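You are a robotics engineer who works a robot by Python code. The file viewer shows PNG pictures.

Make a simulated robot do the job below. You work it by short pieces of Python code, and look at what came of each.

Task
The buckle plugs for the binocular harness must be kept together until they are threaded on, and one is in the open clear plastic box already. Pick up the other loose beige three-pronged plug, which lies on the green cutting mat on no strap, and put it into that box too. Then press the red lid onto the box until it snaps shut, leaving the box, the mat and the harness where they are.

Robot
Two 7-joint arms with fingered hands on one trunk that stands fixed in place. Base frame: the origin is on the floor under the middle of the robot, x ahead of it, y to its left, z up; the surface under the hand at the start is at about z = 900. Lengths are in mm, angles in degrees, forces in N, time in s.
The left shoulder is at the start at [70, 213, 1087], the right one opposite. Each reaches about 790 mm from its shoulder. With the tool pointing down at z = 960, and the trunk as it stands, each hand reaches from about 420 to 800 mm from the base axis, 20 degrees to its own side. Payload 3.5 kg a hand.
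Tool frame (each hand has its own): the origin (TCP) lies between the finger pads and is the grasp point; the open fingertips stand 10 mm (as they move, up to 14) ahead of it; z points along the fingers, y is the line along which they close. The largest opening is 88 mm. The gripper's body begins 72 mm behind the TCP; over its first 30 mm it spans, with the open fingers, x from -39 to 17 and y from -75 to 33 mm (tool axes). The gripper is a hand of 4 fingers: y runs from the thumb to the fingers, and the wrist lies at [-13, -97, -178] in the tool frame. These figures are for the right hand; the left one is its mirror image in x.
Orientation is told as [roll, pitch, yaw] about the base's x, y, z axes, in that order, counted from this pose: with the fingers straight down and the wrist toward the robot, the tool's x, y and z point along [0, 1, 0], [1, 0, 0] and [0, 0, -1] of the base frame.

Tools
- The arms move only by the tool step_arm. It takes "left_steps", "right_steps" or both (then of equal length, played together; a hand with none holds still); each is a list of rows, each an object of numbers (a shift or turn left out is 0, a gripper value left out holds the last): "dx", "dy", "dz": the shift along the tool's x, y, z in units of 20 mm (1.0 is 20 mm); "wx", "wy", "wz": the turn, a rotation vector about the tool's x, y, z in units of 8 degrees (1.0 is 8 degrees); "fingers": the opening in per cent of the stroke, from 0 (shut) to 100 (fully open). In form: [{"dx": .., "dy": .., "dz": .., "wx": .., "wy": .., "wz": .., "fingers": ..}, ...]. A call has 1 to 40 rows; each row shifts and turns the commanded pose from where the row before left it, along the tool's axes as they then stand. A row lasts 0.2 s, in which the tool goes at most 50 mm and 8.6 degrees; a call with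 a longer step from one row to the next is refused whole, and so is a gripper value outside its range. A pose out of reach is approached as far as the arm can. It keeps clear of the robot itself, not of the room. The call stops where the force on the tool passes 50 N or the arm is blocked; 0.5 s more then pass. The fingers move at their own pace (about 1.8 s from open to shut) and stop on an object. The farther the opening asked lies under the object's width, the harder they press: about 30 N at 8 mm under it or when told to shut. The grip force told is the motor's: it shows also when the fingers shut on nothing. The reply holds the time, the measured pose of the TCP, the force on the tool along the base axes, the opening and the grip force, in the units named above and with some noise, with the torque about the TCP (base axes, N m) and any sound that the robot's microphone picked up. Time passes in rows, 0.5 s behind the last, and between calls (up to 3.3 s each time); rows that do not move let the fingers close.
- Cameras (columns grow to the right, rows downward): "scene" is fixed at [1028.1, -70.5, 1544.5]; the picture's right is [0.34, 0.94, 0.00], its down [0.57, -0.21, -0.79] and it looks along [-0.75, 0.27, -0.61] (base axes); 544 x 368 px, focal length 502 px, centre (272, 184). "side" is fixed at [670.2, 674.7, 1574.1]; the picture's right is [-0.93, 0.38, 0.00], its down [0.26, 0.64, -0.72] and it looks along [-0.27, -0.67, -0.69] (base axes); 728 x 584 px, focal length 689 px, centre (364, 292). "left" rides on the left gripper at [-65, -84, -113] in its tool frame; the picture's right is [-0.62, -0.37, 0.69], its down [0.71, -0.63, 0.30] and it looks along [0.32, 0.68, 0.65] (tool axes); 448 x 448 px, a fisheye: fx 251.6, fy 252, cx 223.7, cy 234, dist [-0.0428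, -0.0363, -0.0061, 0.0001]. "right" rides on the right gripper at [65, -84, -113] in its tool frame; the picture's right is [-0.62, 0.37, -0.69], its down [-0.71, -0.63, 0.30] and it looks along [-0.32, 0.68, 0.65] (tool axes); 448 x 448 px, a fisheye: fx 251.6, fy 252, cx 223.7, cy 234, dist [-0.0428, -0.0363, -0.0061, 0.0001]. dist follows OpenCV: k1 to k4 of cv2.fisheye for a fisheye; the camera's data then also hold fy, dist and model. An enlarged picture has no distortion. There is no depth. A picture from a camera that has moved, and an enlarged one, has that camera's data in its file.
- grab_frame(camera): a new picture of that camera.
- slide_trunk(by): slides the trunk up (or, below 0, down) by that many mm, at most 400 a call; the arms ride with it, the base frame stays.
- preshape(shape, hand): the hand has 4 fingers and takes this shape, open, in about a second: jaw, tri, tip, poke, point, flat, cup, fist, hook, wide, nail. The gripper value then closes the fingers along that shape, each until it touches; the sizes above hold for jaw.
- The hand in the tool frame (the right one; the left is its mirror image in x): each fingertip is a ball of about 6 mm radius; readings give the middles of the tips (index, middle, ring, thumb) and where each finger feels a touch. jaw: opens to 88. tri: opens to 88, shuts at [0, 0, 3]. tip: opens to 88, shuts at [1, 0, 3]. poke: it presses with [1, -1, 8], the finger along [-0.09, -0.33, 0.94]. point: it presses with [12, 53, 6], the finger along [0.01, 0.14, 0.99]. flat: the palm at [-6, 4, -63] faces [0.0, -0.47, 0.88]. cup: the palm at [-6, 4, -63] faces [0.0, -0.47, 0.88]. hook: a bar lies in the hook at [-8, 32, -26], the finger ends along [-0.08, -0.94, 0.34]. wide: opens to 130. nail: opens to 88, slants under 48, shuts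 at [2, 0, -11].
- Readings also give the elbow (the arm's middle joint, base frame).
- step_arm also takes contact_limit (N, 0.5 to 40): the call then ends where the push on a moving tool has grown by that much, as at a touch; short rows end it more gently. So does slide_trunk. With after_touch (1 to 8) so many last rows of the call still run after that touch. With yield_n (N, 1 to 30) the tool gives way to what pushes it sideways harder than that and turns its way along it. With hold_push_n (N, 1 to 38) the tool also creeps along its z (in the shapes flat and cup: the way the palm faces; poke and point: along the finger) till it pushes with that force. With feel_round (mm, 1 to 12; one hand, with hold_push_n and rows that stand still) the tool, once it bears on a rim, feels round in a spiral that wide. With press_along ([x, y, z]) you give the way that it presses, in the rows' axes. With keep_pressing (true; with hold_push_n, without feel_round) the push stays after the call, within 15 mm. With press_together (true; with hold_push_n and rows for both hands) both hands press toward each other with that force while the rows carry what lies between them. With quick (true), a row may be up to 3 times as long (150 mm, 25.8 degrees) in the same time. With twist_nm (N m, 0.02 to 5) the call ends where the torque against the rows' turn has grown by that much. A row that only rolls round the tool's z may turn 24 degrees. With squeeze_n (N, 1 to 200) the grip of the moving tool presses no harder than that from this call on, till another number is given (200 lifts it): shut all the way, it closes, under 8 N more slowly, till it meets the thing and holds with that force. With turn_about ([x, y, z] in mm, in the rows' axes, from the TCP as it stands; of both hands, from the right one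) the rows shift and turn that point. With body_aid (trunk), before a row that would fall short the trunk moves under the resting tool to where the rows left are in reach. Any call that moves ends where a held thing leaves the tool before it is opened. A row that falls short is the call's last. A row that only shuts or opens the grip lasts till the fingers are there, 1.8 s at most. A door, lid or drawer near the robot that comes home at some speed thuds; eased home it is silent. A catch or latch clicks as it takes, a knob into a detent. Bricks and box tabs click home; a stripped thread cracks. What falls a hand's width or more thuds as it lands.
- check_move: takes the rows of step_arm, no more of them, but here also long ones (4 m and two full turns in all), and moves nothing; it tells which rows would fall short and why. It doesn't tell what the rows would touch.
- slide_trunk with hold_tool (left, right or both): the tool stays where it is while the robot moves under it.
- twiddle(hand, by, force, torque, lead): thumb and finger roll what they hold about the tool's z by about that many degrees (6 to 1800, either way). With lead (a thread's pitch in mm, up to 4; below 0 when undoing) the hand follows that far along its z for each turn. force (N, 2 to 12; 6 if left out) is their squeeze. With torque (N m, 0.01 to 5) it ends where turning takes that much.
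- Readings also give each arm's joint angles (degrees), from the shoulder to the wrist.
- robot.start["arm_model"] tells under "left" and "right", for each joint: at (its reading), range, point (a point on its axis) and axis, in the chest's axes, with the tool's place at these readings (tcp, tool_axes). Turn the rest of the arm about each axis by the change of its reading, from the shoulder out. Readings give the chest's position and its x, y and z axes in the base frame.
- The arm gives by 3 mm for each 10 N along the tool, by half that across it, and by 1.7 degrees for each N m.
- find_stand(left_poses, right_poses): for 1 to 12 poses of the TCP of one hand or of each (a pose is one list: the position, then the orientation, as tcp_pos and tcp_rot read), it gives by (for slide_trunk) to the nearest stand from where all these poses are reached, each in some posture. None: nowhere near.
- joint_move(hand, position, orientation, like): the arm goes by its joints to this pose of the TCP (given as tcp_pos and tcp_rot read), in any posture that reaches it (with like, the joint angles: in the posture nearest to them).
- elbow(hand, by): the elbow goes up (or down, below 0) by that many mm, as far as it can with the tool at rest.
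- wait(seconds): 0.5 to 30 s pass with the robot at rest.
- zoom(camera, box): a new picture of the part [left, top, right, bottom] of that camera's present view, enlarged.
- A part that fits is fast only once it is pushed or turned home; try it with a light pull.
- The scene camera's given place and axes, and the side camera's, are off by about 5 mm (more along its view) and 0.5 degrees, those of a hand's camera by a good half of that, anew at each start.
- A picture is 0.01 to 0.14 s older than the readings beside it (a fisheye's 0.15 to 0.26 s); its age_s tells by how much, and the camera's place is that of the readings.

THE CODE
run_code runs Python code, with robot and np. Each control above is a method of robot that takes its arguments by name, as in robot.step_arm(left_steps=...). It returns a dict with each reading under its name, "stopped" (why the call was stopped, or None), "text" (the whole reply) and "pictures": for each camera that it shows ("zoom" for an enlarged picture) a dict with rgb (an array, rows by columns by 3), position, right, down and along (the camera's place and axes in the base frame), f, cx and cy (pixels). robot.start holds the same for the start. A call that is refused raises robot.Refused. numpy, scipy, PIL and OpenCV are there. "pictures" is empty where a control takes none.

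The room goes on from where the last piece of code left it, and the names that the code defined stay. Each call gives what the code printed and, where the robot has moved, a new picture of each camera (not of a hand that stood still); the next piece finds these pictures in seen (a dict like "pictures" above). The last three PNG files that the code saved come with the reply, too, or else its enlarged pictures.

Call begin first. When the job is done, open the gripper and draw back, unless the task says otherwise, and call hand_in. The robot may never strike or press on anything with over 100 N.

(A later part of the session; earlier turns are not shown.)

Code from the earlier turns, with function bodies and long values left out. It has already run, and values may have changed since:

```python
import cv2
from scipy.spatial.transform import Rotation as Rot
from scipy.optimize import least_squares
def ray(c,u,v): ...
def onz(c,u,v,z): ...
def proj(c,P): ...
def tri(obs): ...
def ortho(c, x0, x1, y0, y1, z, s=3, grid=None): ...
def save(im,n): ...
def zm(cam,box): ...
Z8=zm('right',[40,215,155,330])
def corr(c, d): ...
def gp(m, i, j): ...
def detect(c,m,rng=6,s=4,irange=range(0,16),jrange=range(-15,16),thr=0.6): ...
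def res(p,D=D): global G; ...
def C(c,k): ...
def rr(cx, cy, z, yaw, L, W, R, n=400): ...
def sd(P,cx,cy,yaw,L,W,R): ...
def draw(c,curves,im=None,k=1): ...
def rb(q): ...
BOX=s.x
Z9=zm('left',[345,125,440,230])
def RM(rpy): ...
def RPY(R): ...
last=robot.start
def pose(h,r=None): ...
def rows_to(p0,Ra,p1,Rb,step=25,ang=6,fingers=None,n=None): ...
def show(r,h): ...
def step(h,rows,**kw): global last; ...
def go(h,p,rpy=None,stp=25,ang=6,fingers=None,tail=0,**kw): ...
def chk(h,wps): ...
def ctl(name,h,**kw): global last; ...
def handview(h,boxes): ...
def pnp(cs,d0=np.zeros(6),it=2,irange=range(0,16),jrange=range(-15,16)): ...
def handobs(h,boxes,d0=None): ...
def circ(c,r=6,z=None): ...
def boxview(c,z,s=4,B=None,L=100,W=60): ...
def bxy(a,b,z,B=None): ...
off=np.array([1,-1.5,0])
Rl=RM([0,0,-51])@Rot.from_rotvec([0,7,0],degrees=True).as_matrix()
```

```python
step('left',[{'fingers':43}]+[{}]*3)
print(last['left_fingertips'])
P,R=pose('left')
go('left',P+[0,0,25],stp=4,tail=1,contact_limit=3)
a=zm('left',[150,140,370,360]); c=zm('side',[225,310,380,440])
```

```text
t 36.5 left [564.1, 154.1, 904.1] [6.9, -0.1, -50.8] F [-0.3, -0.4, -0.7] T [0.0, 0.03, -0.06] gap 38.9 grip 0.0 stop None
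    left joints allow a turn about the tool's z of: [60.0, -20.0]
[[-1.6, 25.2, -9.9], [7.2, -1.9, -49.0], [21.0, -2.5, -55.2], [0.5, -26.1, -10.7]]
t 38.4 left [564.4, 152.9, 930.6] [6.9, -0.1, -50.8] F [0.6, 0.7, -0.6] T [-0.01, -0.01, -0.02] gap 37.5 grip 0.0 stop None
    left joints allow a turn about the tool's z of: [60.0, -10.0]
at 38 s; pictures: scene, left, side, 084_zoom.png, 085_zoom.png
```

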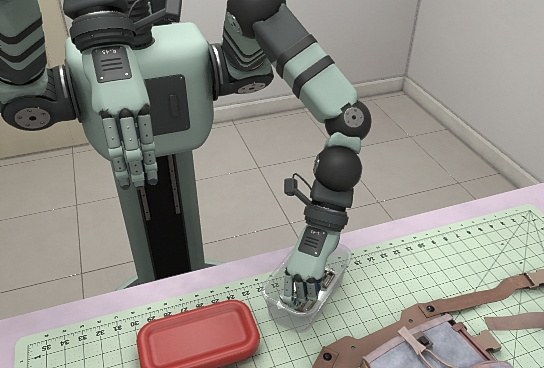

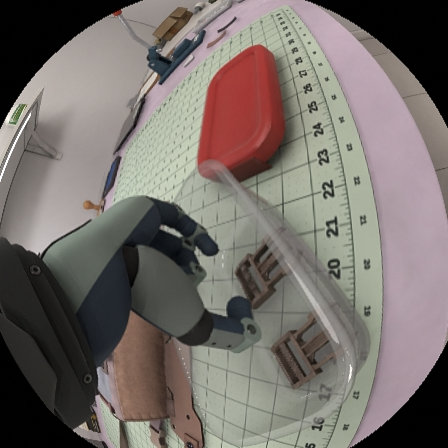

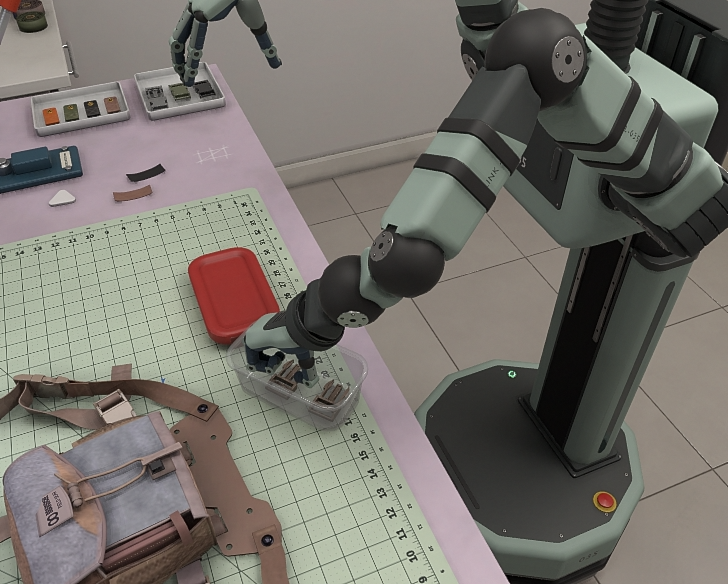

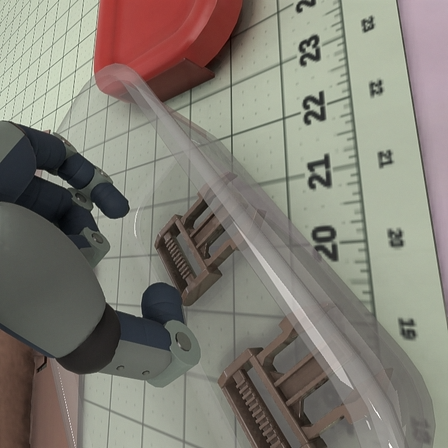

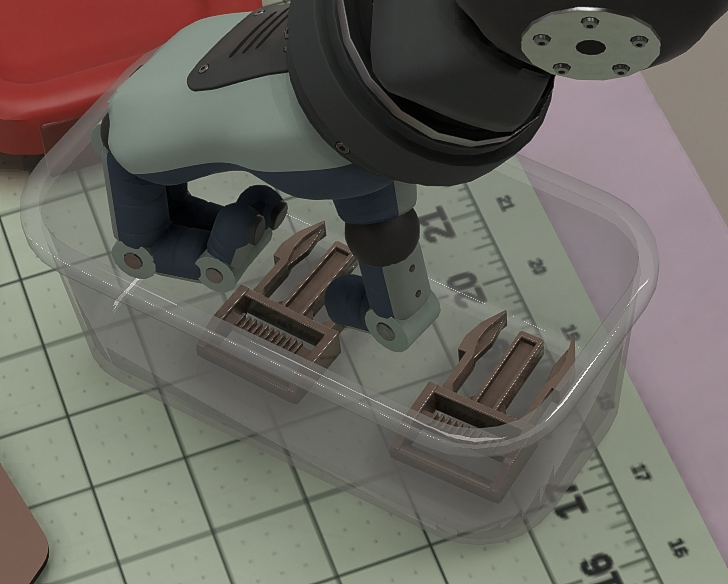

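```python
P,R=pose('left')
go('left',P+[0,0,55],stp=5,tail=1,contact_limit=3)
go('left',[640,230,1050],[0,0,-51],stp=15,tail=4)
save(seen['left']['rgb'] if False else last['pictures']['left']['rgb'],'a.png')
```

```text
t 41.0 left [564.8, 152.5, 984.7] [6.9, -0.1, -50.8] F [0.0, 0.3, 0.2] T [-0.02, 0.04, 0.0] gap 37.5 grip 0.0 stop None
    left joints allow a turn about the tool's z of: [50.0, -20.0]
t 44.4 left [640.4, 230.2, 1050.6] [-0.2, 0.3, -51.3] F [0.2, 0.0, -0.4] T [-0.02, 0.03, 0.03] gap 37.5 grip 0.1 stop None
    left joints allow a turn about the tool's z of: [10.0, -70.0]
Traceback (most recent call last):
  File "code20", line 5, in <module>
    save(seen['left']['rgb'] if False else last['pictures']['left']['rgb'],'a.png')
                                           ~~~~~~~~~~~~~~~~^^^^^^^^
KeyError: 'left'
at 44 s; pictures: scene, left, side
```

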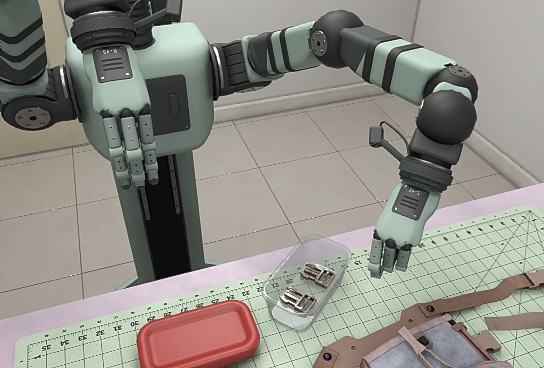

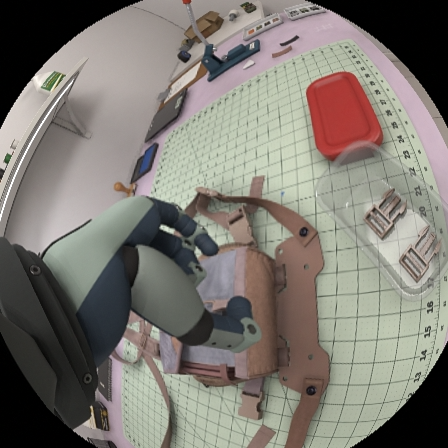

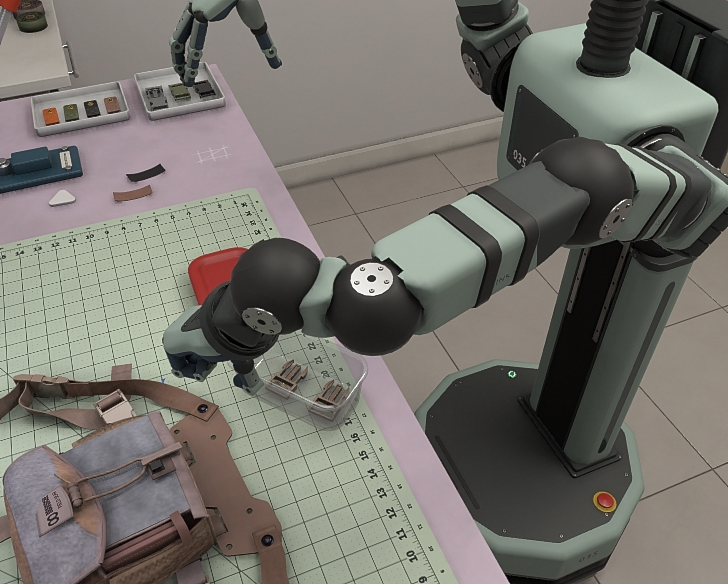

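```python
o1=handobs('left',[[310,135,448,305],[290,60,400,170],[220,90,330,200],[320,290,420,400]])
go('left',[490,310,1030],[0,0,-51],stp=20,tail=3)
chk('right',[([575,-25,1050],[0,0,0]),([575,-25,915],[0,0,0]),([575,-25,1010],[0,0,0]),([549,165,1010],[0,0,39]),([549,165,955],[0,0,39])])
o2=handobs('left',[[190,110,350,270],[200,30,320,150],[270,250,400,380]])
save(cv2.resize(o1[0]['rgb'],None,fx=2,fy=2),'a.png');save(cv2.resize(o1[1]['rgb'],None,fx=2,fy=2),'b.png');save(cv2.resize(o2[0]['rgb'],None,fx=2,fy=2),'c.png')
```

```text
pnp n 208 med 0.05 d [ 0.12  1.49 -0.46 -0.33 -0.01 -0.23]
t 47.4 left [490.8, 311.4, 1030.6] [-0.1, -0.2, -50.7] F [1.0, 0.0, -0.3] T [0.02, 0.0, 0.04] gap 37.5 grip 0.0 stop None
    left joints allow a turn about the tool's z of: [40.0, -60.0]
every row is in reach
right fingertips at the last pose, as now bent (base frame): [[584.0, 200.0, 954.0], [593.0, 190.0, 953.0], [602.0, 179.0, 956.0], [510.0, 134.0, 955.0]]
pnp n 162 med 0.026 d [-2.56 -0.39  0.08 -0.27 -0.22 -0.11]
at 47 s; pictures: scene, left, side, a.png, b.png, c.png
```

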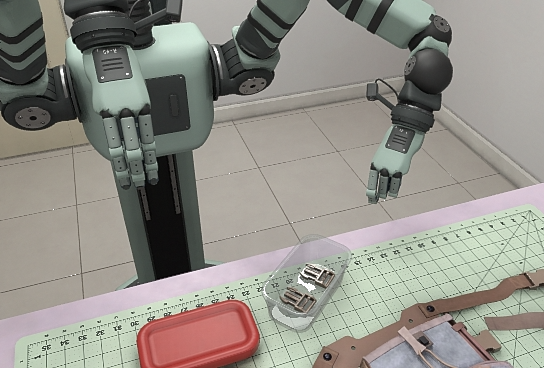

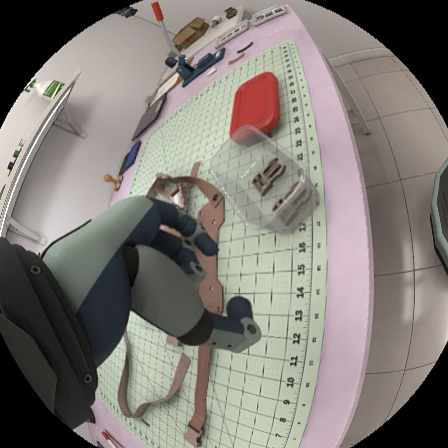

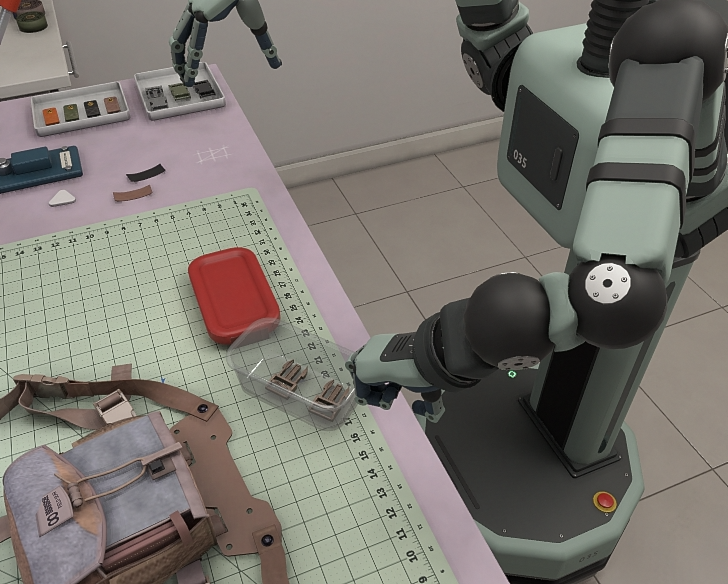

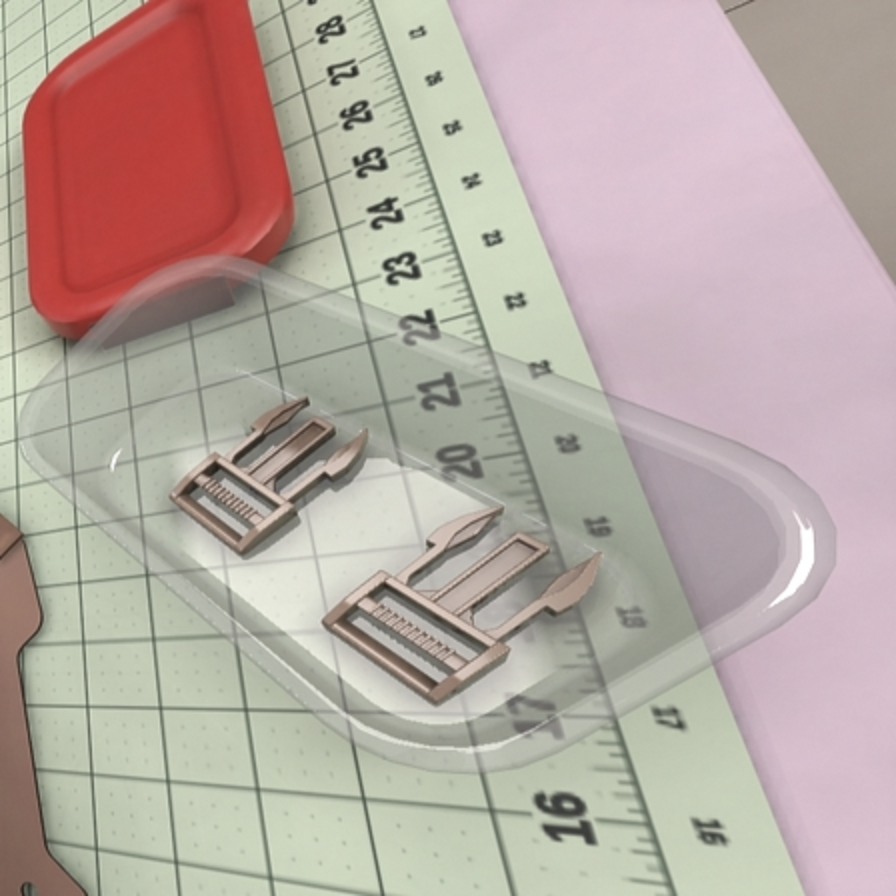

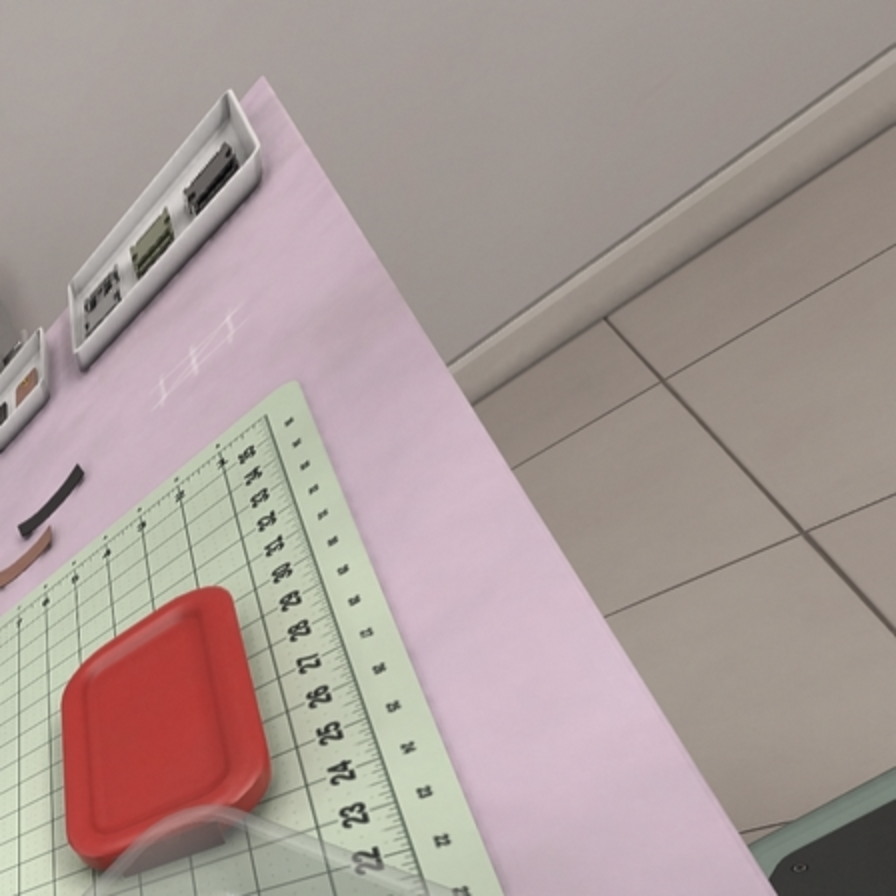

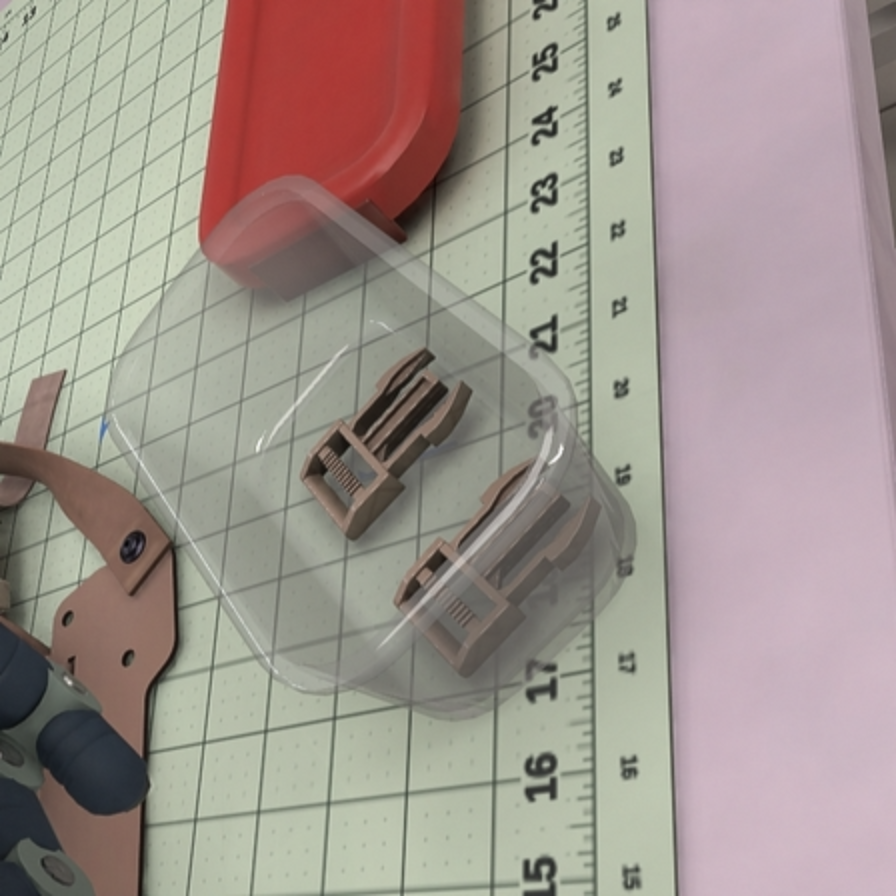

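```python
LV=[C(zm('side',[175,235,295,355]),'side'),C(zm('scene',[125,280,275,368]),'scene'),o1[1],o2[1],C(Z8,'right'),C(Z9,'left')]
BV=[C(zm('side',[220,305,380,440]),'side'),C(zm('scene',[250,222,368,340]),'scene'),o1[0],o2[0]]
go('right',[575,-25,1040],[0,0,0],stp=20,tail=1)
ctl('preshape','right',shape='wide',hand='right')
step('right',[{}]*4); print(last['right_fingertips'])
o3=handobs('right',[[40,170,220,350],[20,60,180,220],[130,60,290,220]])
save(cv2.resize(o3[0]['rgb'],None,fx=2,fy=2),'a.png');save(cv2.resize(o3[1]['rgb'],None,fx=2,fy=2),'b.png')
```

```text
t 50.4 right [575.4, -24.9, 1042.2] [-0.1, 0.2, 0.0] F [-0.7, -0.5, 0.2] T [-0.01, -0.02, 0.02] gap 87.7 grip 0.1 stop None
    right joints allow a turn about the tool's z of: [30.0, -110.0]
t 51.3 right [576.2, -24.6, 1042.6] [-0.1, 0.2, 0.0] F [0.3, -1.5, 0.4] T [-0.02, 0.02, 0.03] gap 128.8 grip 0.0 stop None
t 52.3 right [576.2, -24.7, 1042.5] [-0.1, 0.2, 0.0] F [0.4, 1.0, 0.1] T [0.01, 0.0, 0.02] gap 129.4 grip 0.0 stop None
    right joints allow a turn about the tool's z of: [30.0, -110.0]
[[4.9, 69.9, -11.9], [-9.3, 70.8, -10.5], [-24.3, 71.0, -13.8], [-0.4, -70.6, -13.1]]
pnp n 176 med 0.083 d [-0.4   2.63 -0.33  0.19  0.16  0.24]
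at 52 s; pictures: scene, right, side, a.png, b.png
```

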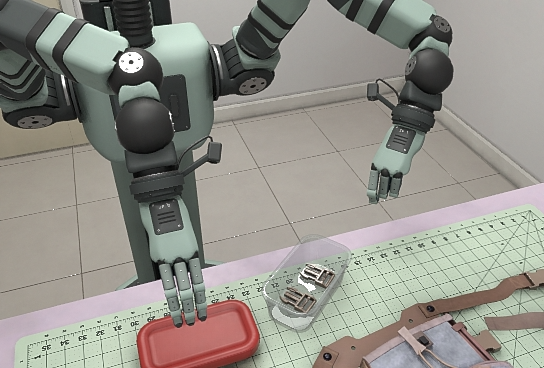

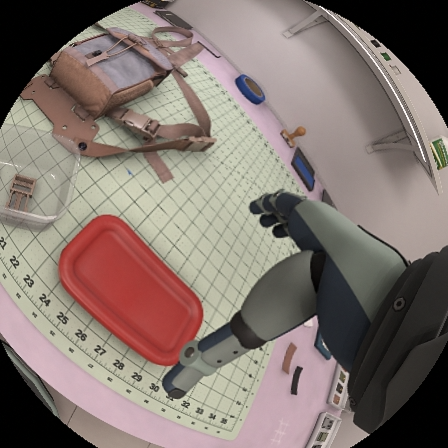

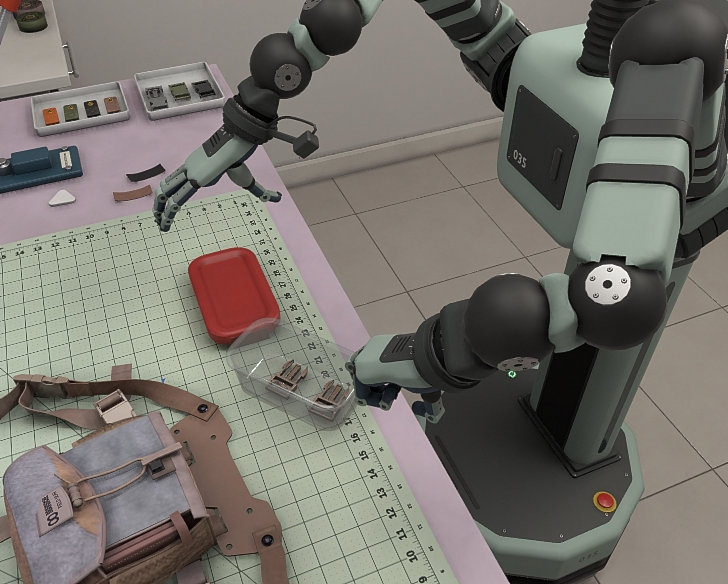

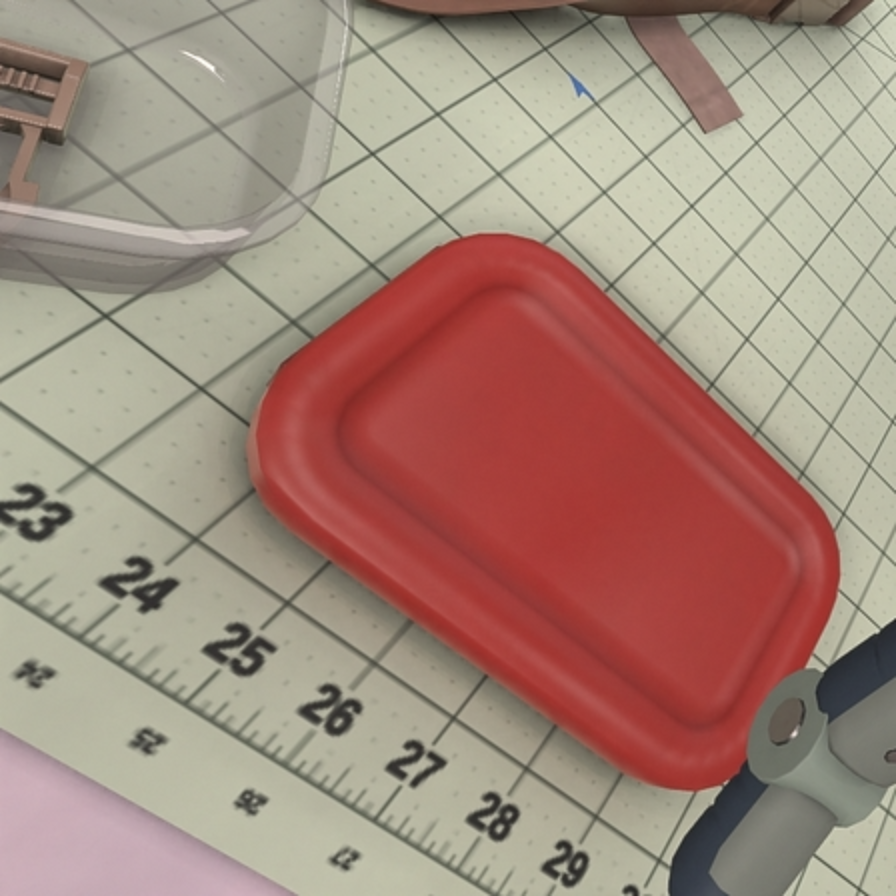

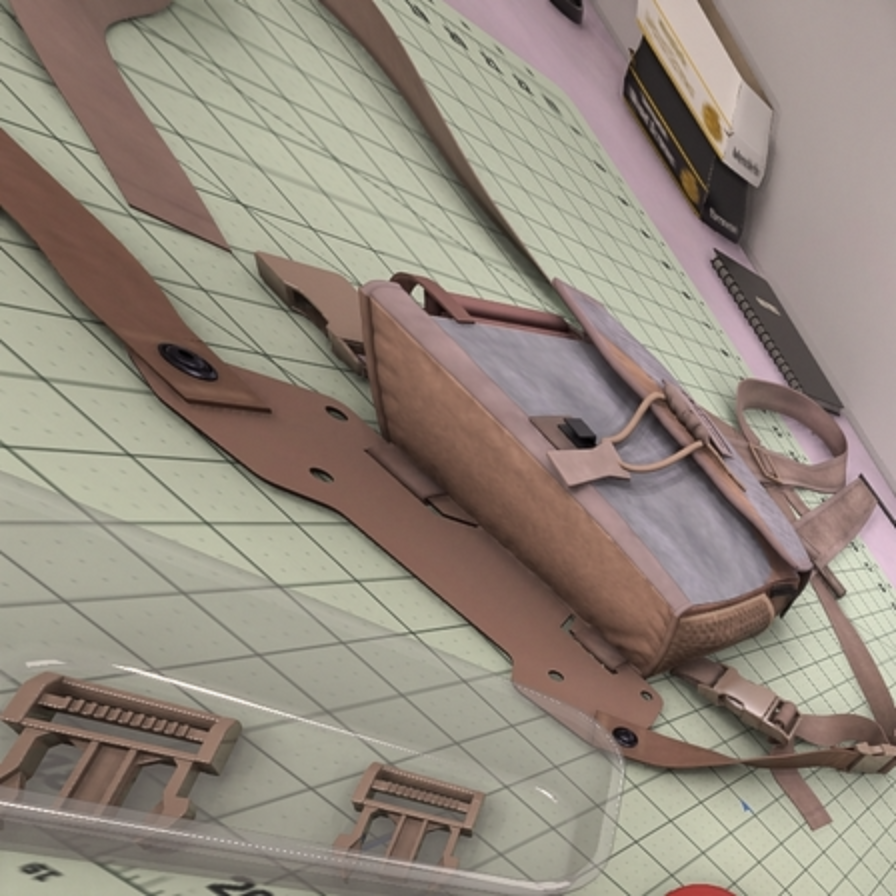

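```python
from scipy.spatial import ConvexHull
from scipy import ndimage as ndi
def redpts(c,stride=4):
    im=c['rgb'].astype(np.float32); r,g,b=im[...,0],im[...,1],im[...,2]
    q=(r-g)/(r+g+10)
    m=(q>0.22)&(r>70)&(abs(g-b)<22)
    m=ndi.binary_opening(m,iterations=2); lab,n=ndi.label(m)
    m=lab==(np.argmax(np.bincount(lab.ravel())[1:])+1); m=ndi.binary_fill_holes(m)
    cn=max(cv2.findContours(m.astype(np.uint8),cv2.RETR_EXTERNAL,cv2.CHAIN_APPROX_NONE)[0],key=len)[:,0].astype(float)
    H,W=m.shape; sm=ndi.gaussian_filter1d(cn,4,axis=0,mode='wrap'); t=np.roll(sm,-2,0)-np.roll(sm,2,0); t/=np.linalg.norm(t,axis=1)[:,None]+1e-9
    nrm=np.stack([-t[:,1],t[:,0]],1)
    if ((cn-cn.mean(0))*nrm).sum()<0: nrm=-nrm
    out=[]; s=np.arange(-5,5.01,.25)
    for pnt,nn in list(zip(sm,nrm))[::stride]:
        if min(pnt)<7 or pnt[0]>W-8 or pnt[1]>H-8: continue
        xy=pnt+s[:,None]*nn; v=ndi.map_coordinates(r-g,[xy[:,1],xy[:,0]],order=1)
        a,bb=v[:6].mean(),v[-6:].mean()
        if a-bb<40 or bb>14: continue
        k=np.where(v<(a+bb)/2)[0][0]
        if k==0: continue
        out.append(pnt+nn*(s[k-1]+.25*(v[k-1]-(a+bb)/2)/(v[k-1]-v[k]))+.5)
    return np.array(out)
def lidpts(shape):
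    L,W,R,h1,h2,ins=shape  # local: z=0 at top
    return np.vstack([rr(0,0,-h1,0,L,W,R),rr(0,0,-h2,0,L,W,R),rr(0,0,-h2*.3,0,L-ins*.6,W-ins*.6,R-ins*.3),rr(0,0,0,0,L-2*ins,W-2*ins,R-ins)])
def place(P,q):
    return P@Rot.from_euler('xyz',q[3:6],degrees=True).as_matrix().T+q[:3]
def silres(c,P,pts):
    uv=proj(c,P); eq=ConvexHull(uv).equations
    return (pts@eq[:,:2].T+eq[:,2]).max(1)*((P.mean(0)-c['position'])@c['along'])/c['f']
def hull(c,P):
    h=ConvexHull(proj(c,P)); return P[np.r_[h.vertices,h.vertices[0]]]
LVs=LV+[o3[0]]; LP=[redpts(c) for c in LVs]; print([len(x) for x in LP])
def f(q):
    P=place(lidpts(q[4:]),np.r_[q[:3],0,0,q[3]])
    return np.concatenate([silres(c,P,x) for c,x in zip(LVs,LP)]+[[(q[9]-4)*.3,(q[8]-3)*.3]])/.3
s=least_squares(f,[577,-25,920,-90,168,94,25,15,3,4],loss='soft_l1'); s=least_squares(f,s.x,loss='cauchy')
print(s.x.round(2),np.median(abs(s.fun))*.3); LID=np.r_[s.x[:3],0,0,s.x[3]]; SH=s.x[4:]
def showfit(cs,pts,P,name,hh=500):
    ims=[]
    for c,x in zip(cs,pts):
        k=hh/c['rgb'].shape[0]; im=draw(c,[hull(c,P)],k=k)
        for u,v in x: cv2.circle(im,(int(u*k),int(v*k)),1,(255,255,0),-1)
        ims.append(im)
    save(np.hstack(ims),name)
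P=place(lidpts(SH),LID)
showfit(LVs[:2],LP[:2],P,'a.png'); showfit(LVs[2:5],LP[2:5],P,'b.png'); showfit(LVs[5:],LP[5:],P,'c.png')
```

```text
[272, 195, 75, 91, 162, 144, 172]
[583.37 -21.97 924.59 -90.11 169.61  97.    29.83  16.77   1.45   4.3 ] 0.1346144733275703
at 52 s; pictures: a.png, b.png, c.png
```

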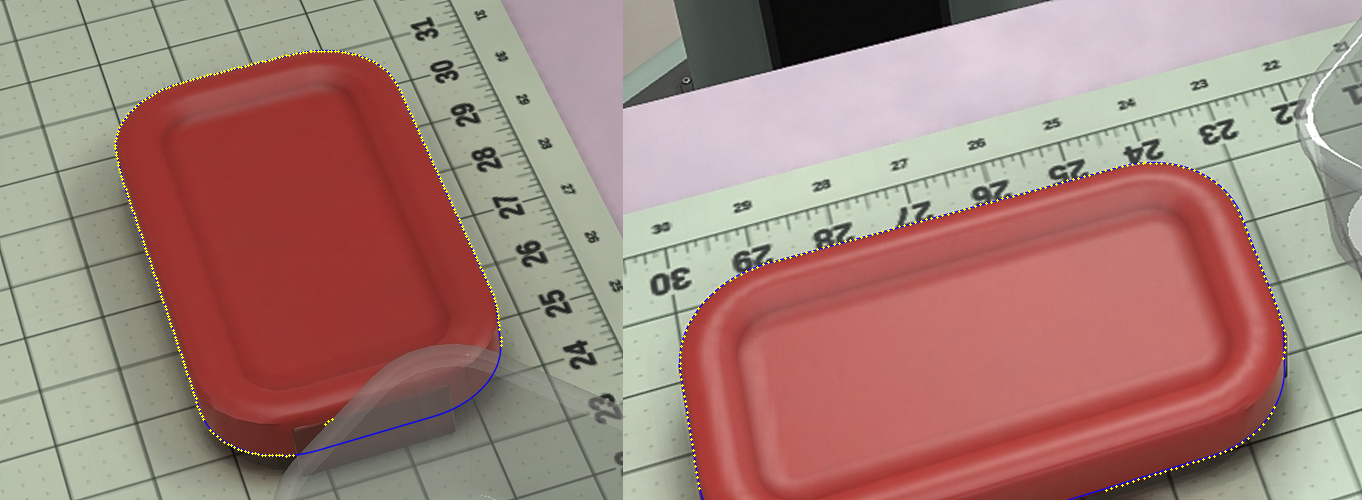

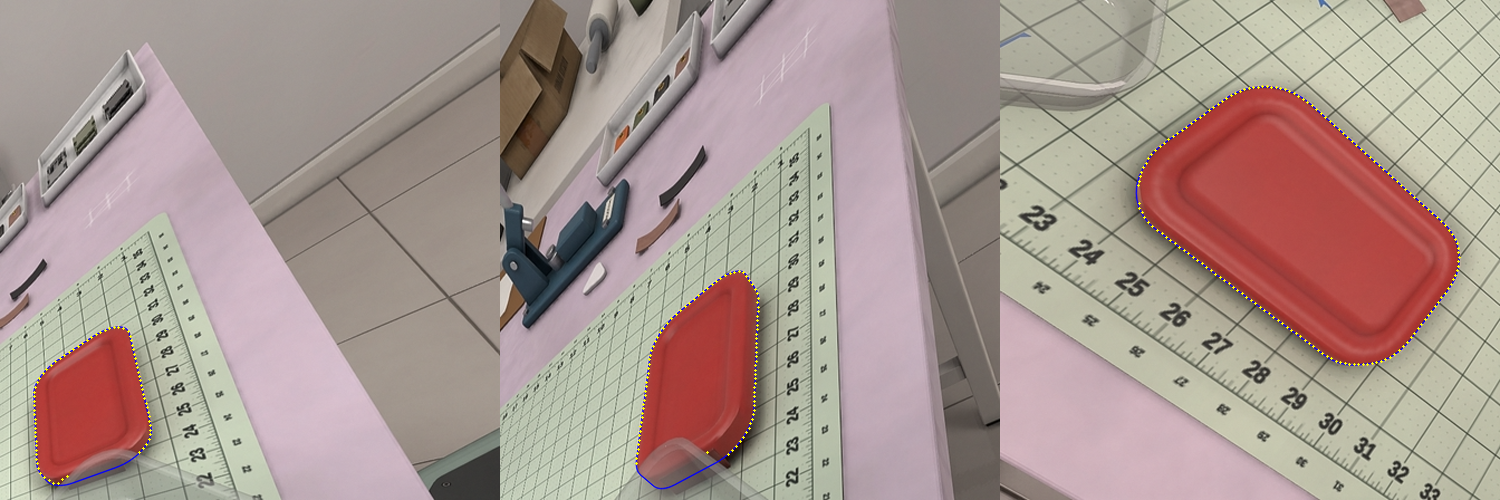

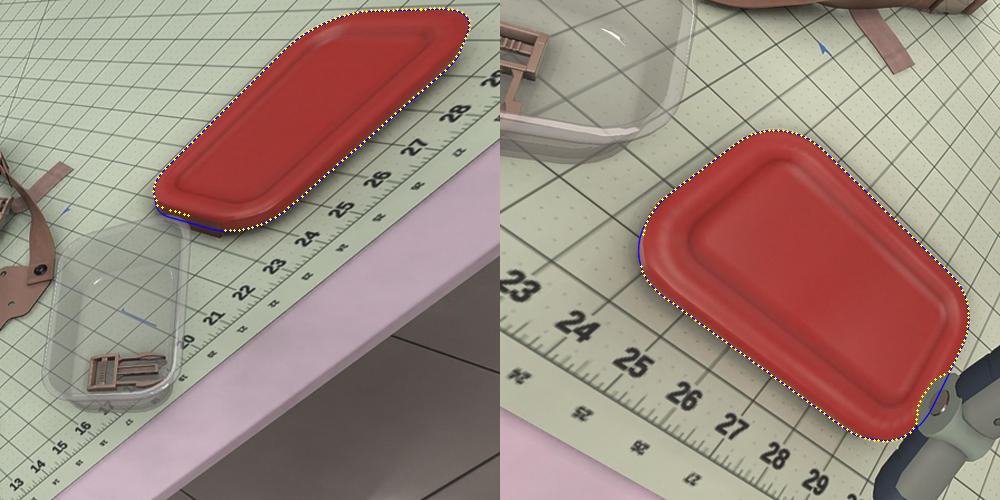

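```python
BOX0=BOX.copy(); BOX=np.array([549.5,163,956,-51.3,164,90,26])
def enh(im):
    g=im.astype(np.float32); m=cv2.GaussianBlur(g,(0,0),12); return np.clip(128+(g-m)*4+(m-128)*.5,0,255).astype(np.uint8)
ims=[boxview(c,956,s=4.5,L=95,W=56) for c in BV]
save(np.vstack([np.hstack([enh(ims[0]),enh(ims[1])]),np.hstack([enh(ims[2]),enh(ims[3])])]),'a.png')
```

```text
at 52 s; pictures: a.png
```

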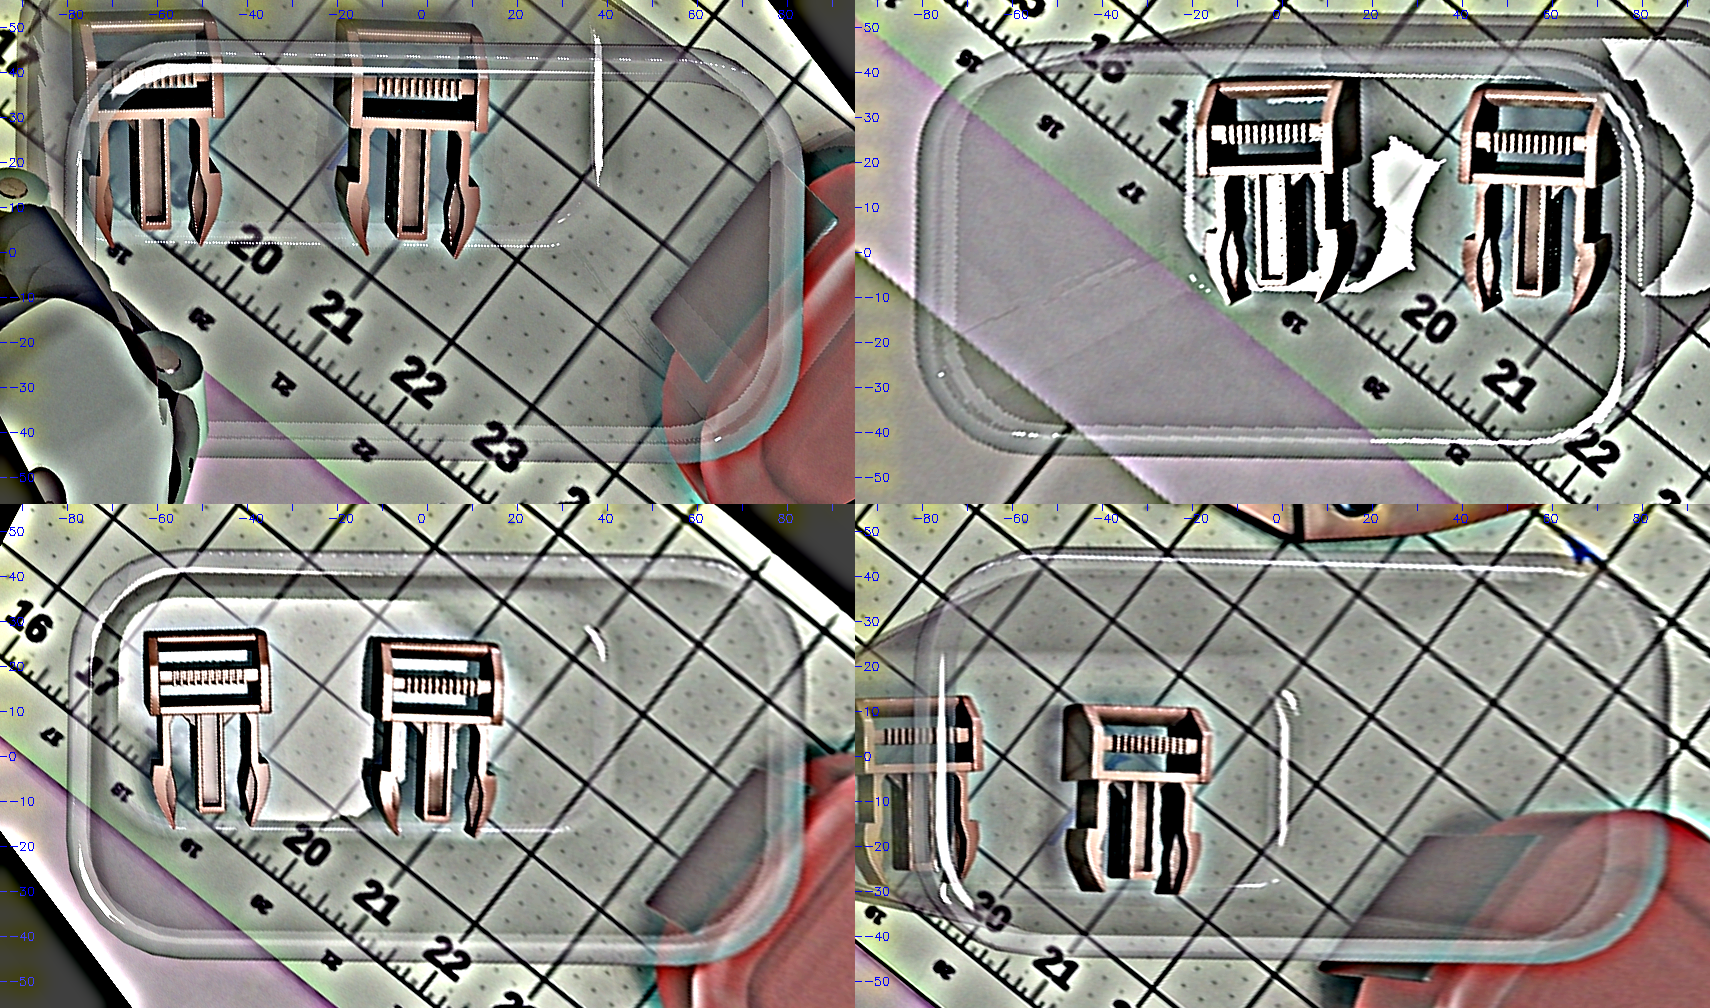

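```python
BOX=np.array([550.5,161.6,956,-51.87,163.5,91,27])
step('right',[{'fingers':87}]+[{}]*2); print(last['right_fingertips'])
go('right',[583.5,-19,960],[0,0,0],stp=15,tail=2)
go('right',[583.5,-19,935],[0,0,0],stp=6,tail=3,contact_limit=3)
o4=handobs('right',[[90,150,290,350],[40,60,200,220],[60,290,220,440]])
c1=C(zm('side',[160,210,310,360]),'side'); c2=C(zm('scene',[125,260,275,368]),'scene')
P,R=pose('right'); tips=np.array(last['right_fingertips'])@R.T+P; print(tips.round(1))
def balls(c,tips,r=7):
    a=np.linspace(0,2*np.pi,30); return [t+r*(np.cos(a)[:,None]*c['right']+np.sin(a)[:,None]*c['down']) for t in tips]
save(draw(c1,balls(c1,tips),k=1.3),'a.png'); save(draw(c2,balls(c2,tips),k=1.7),'b.png'); save(draw(o4[0],balls(o4[0],tips),k=1.7),'c.png')
```

```text
t 53.9 right [576.1, -24.7, 1042.5] [-0.1, 0.2, 0.0] F [-0.6, -0.2, -0.6] T [0.04, 0.02, 0.0] gap 113.4 grip 0.0 stop None
    right joints allow a turn about the tool's z of: [30.0, -110.0]
[[4.9, 62.3, -6.2], [-9.9, 62.9, -5.5], [-23.3, 63.3, -7.1], [0.3, -61.5, -6.1]]
t 55.6 right [583.8, -19.8, 961.5] [0.1, -0.4, 0.1] F [-0.2, 0.0, 0.7] T [0.01, 0.02, 0.01] gap 113.7 grip 0.0 stop None
    right joints allow a turn about the tool's z of: [40.0, -120.0]
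t 57.4 right [580.9, -18.3, 933.3] [0.2, 0.1, 0.0] F [0.6, 0.6, 0.2] T [-0.02, -0.02, -0.02] gap 113.7 grip 0.0 stop None
    right joints allow a turn about the tool's z of: [40.0, -120.0]
pnp n 53 med 0.072 d [ 0.97  1.2  -0.3   0.13  0.07  0.17]
[[643.2 -13.4 939.4]
 [643.8 -28.2 938.7]
 [644.2 -41.6 940.2]
 [518.1 -19.2 939.2]]
at 57 s; pictures: scene, right, side, a.png, b.png, c.png
```

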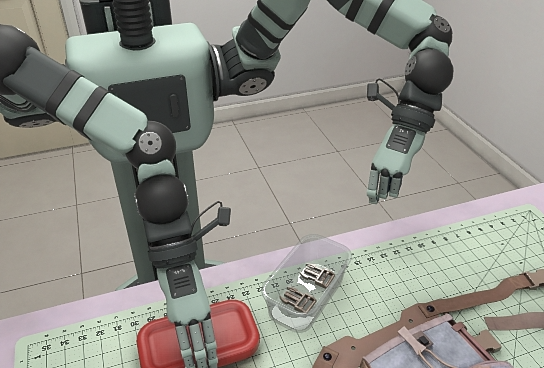

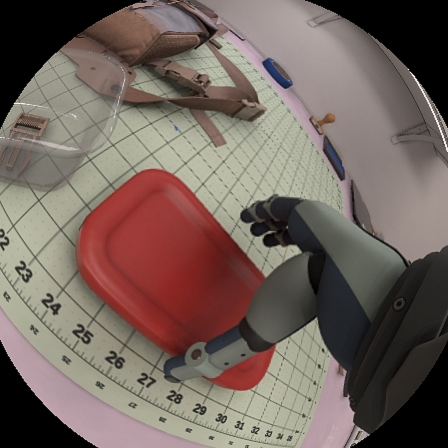

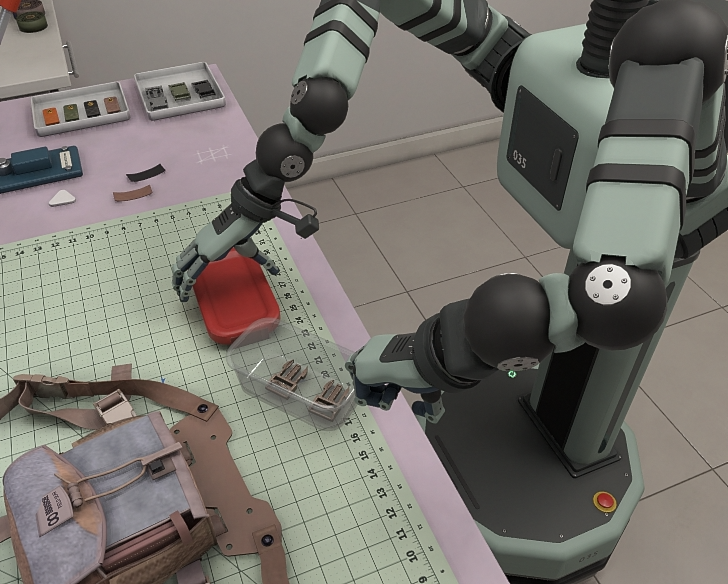

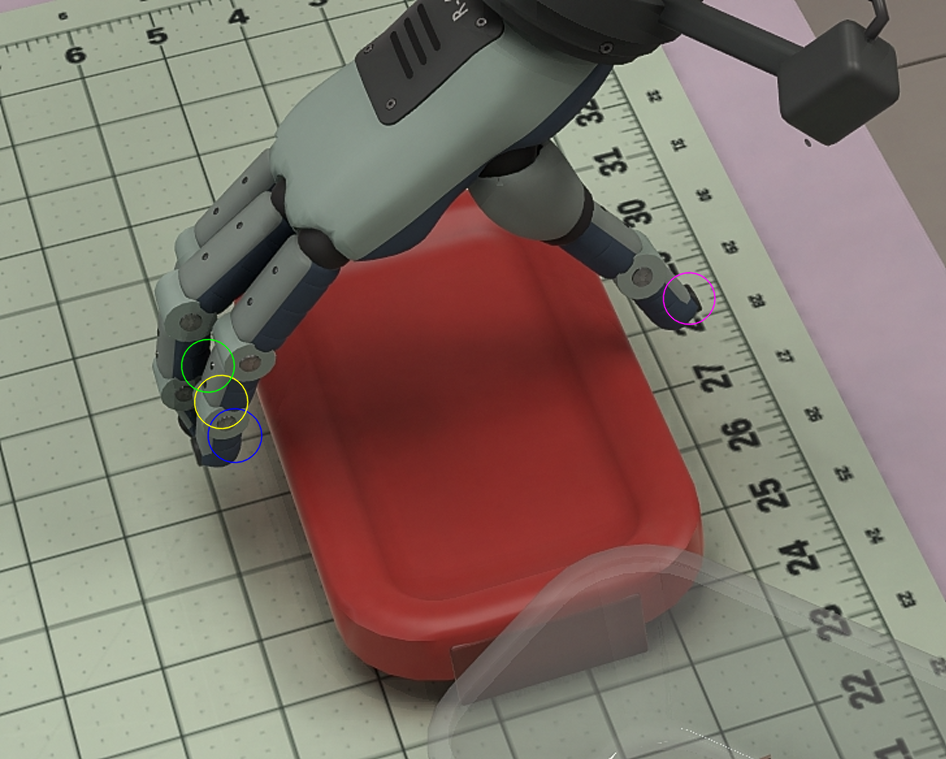

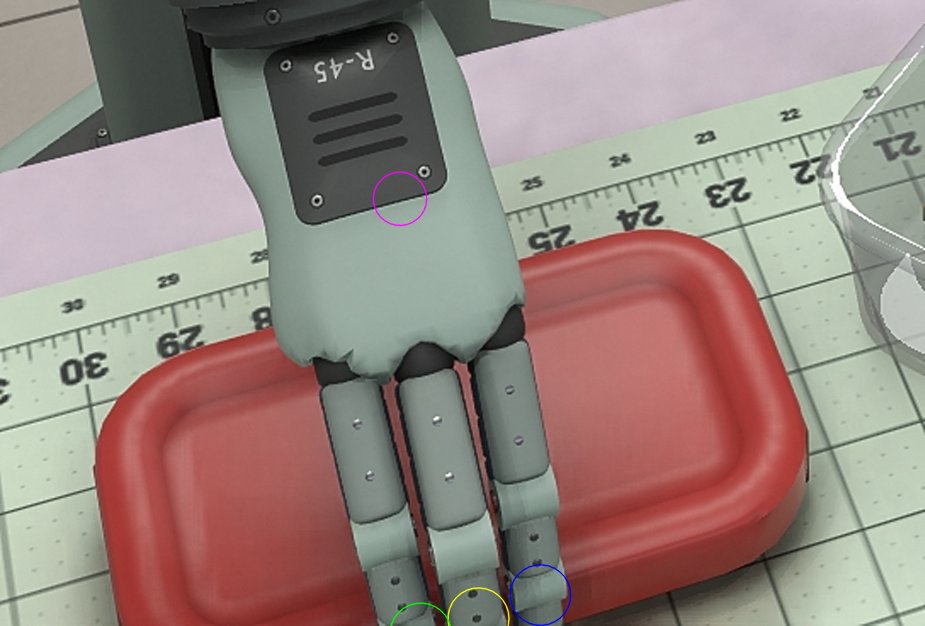

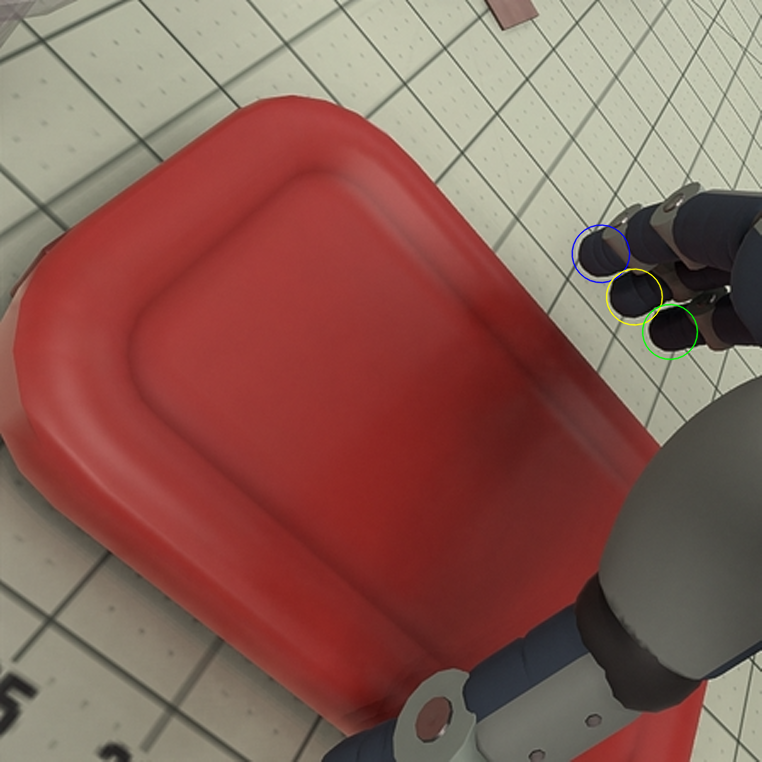

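```python
Pi,e=tri([(c1,218/1.3,444/1.3),(o4[0],602/1.7,252/1.7)]); print(Pi.round(1),e,(Pi-tips[0]).round(1))
OFF=np.array([3.5,0.5,-3.3])   # camera frame minus robot frame
go('right',[580,-19.5,918.5],[0,0,0],stp=3,tail=3,contact_limit=3)
c1=C(zm('side',[160,210,310,360]),'side'); c3=zm('right',[110,150,330,400])
P,R=pose('right'); tips=np.array(last['right_fingertips'])@R.T+P+OFF; print(tips.round(1))
save(draw(c1,balls(c1,tips,6),k=1.3),'a.png'); save(draw(c3,[],k=1.7),'c.png')
```

```text
[647.8 -15.1 936.6] [0.016278558198118447, 0.01627855819819858] [ 4.6 -1.6 -2.8]
t 59.2 right [580.6, -19.4, 917.3] [-0.3, 0.2, 0.1] F [0.7, 0.4, -0.4] T [0.02, 0.0, 0.03] gap 113.7 grip 0.0 stop None
    right joints allow a turn about the tool's z of: [40.0, -120.0]
[[646.4 -13.9 920. ]
 [647.  -28.7 919.3]
 [647.5 -42.1 921. ]
 [521.3 -19.9 920. ]]
at 59 s; pictures: scene, right, side, a.png, c.png
```

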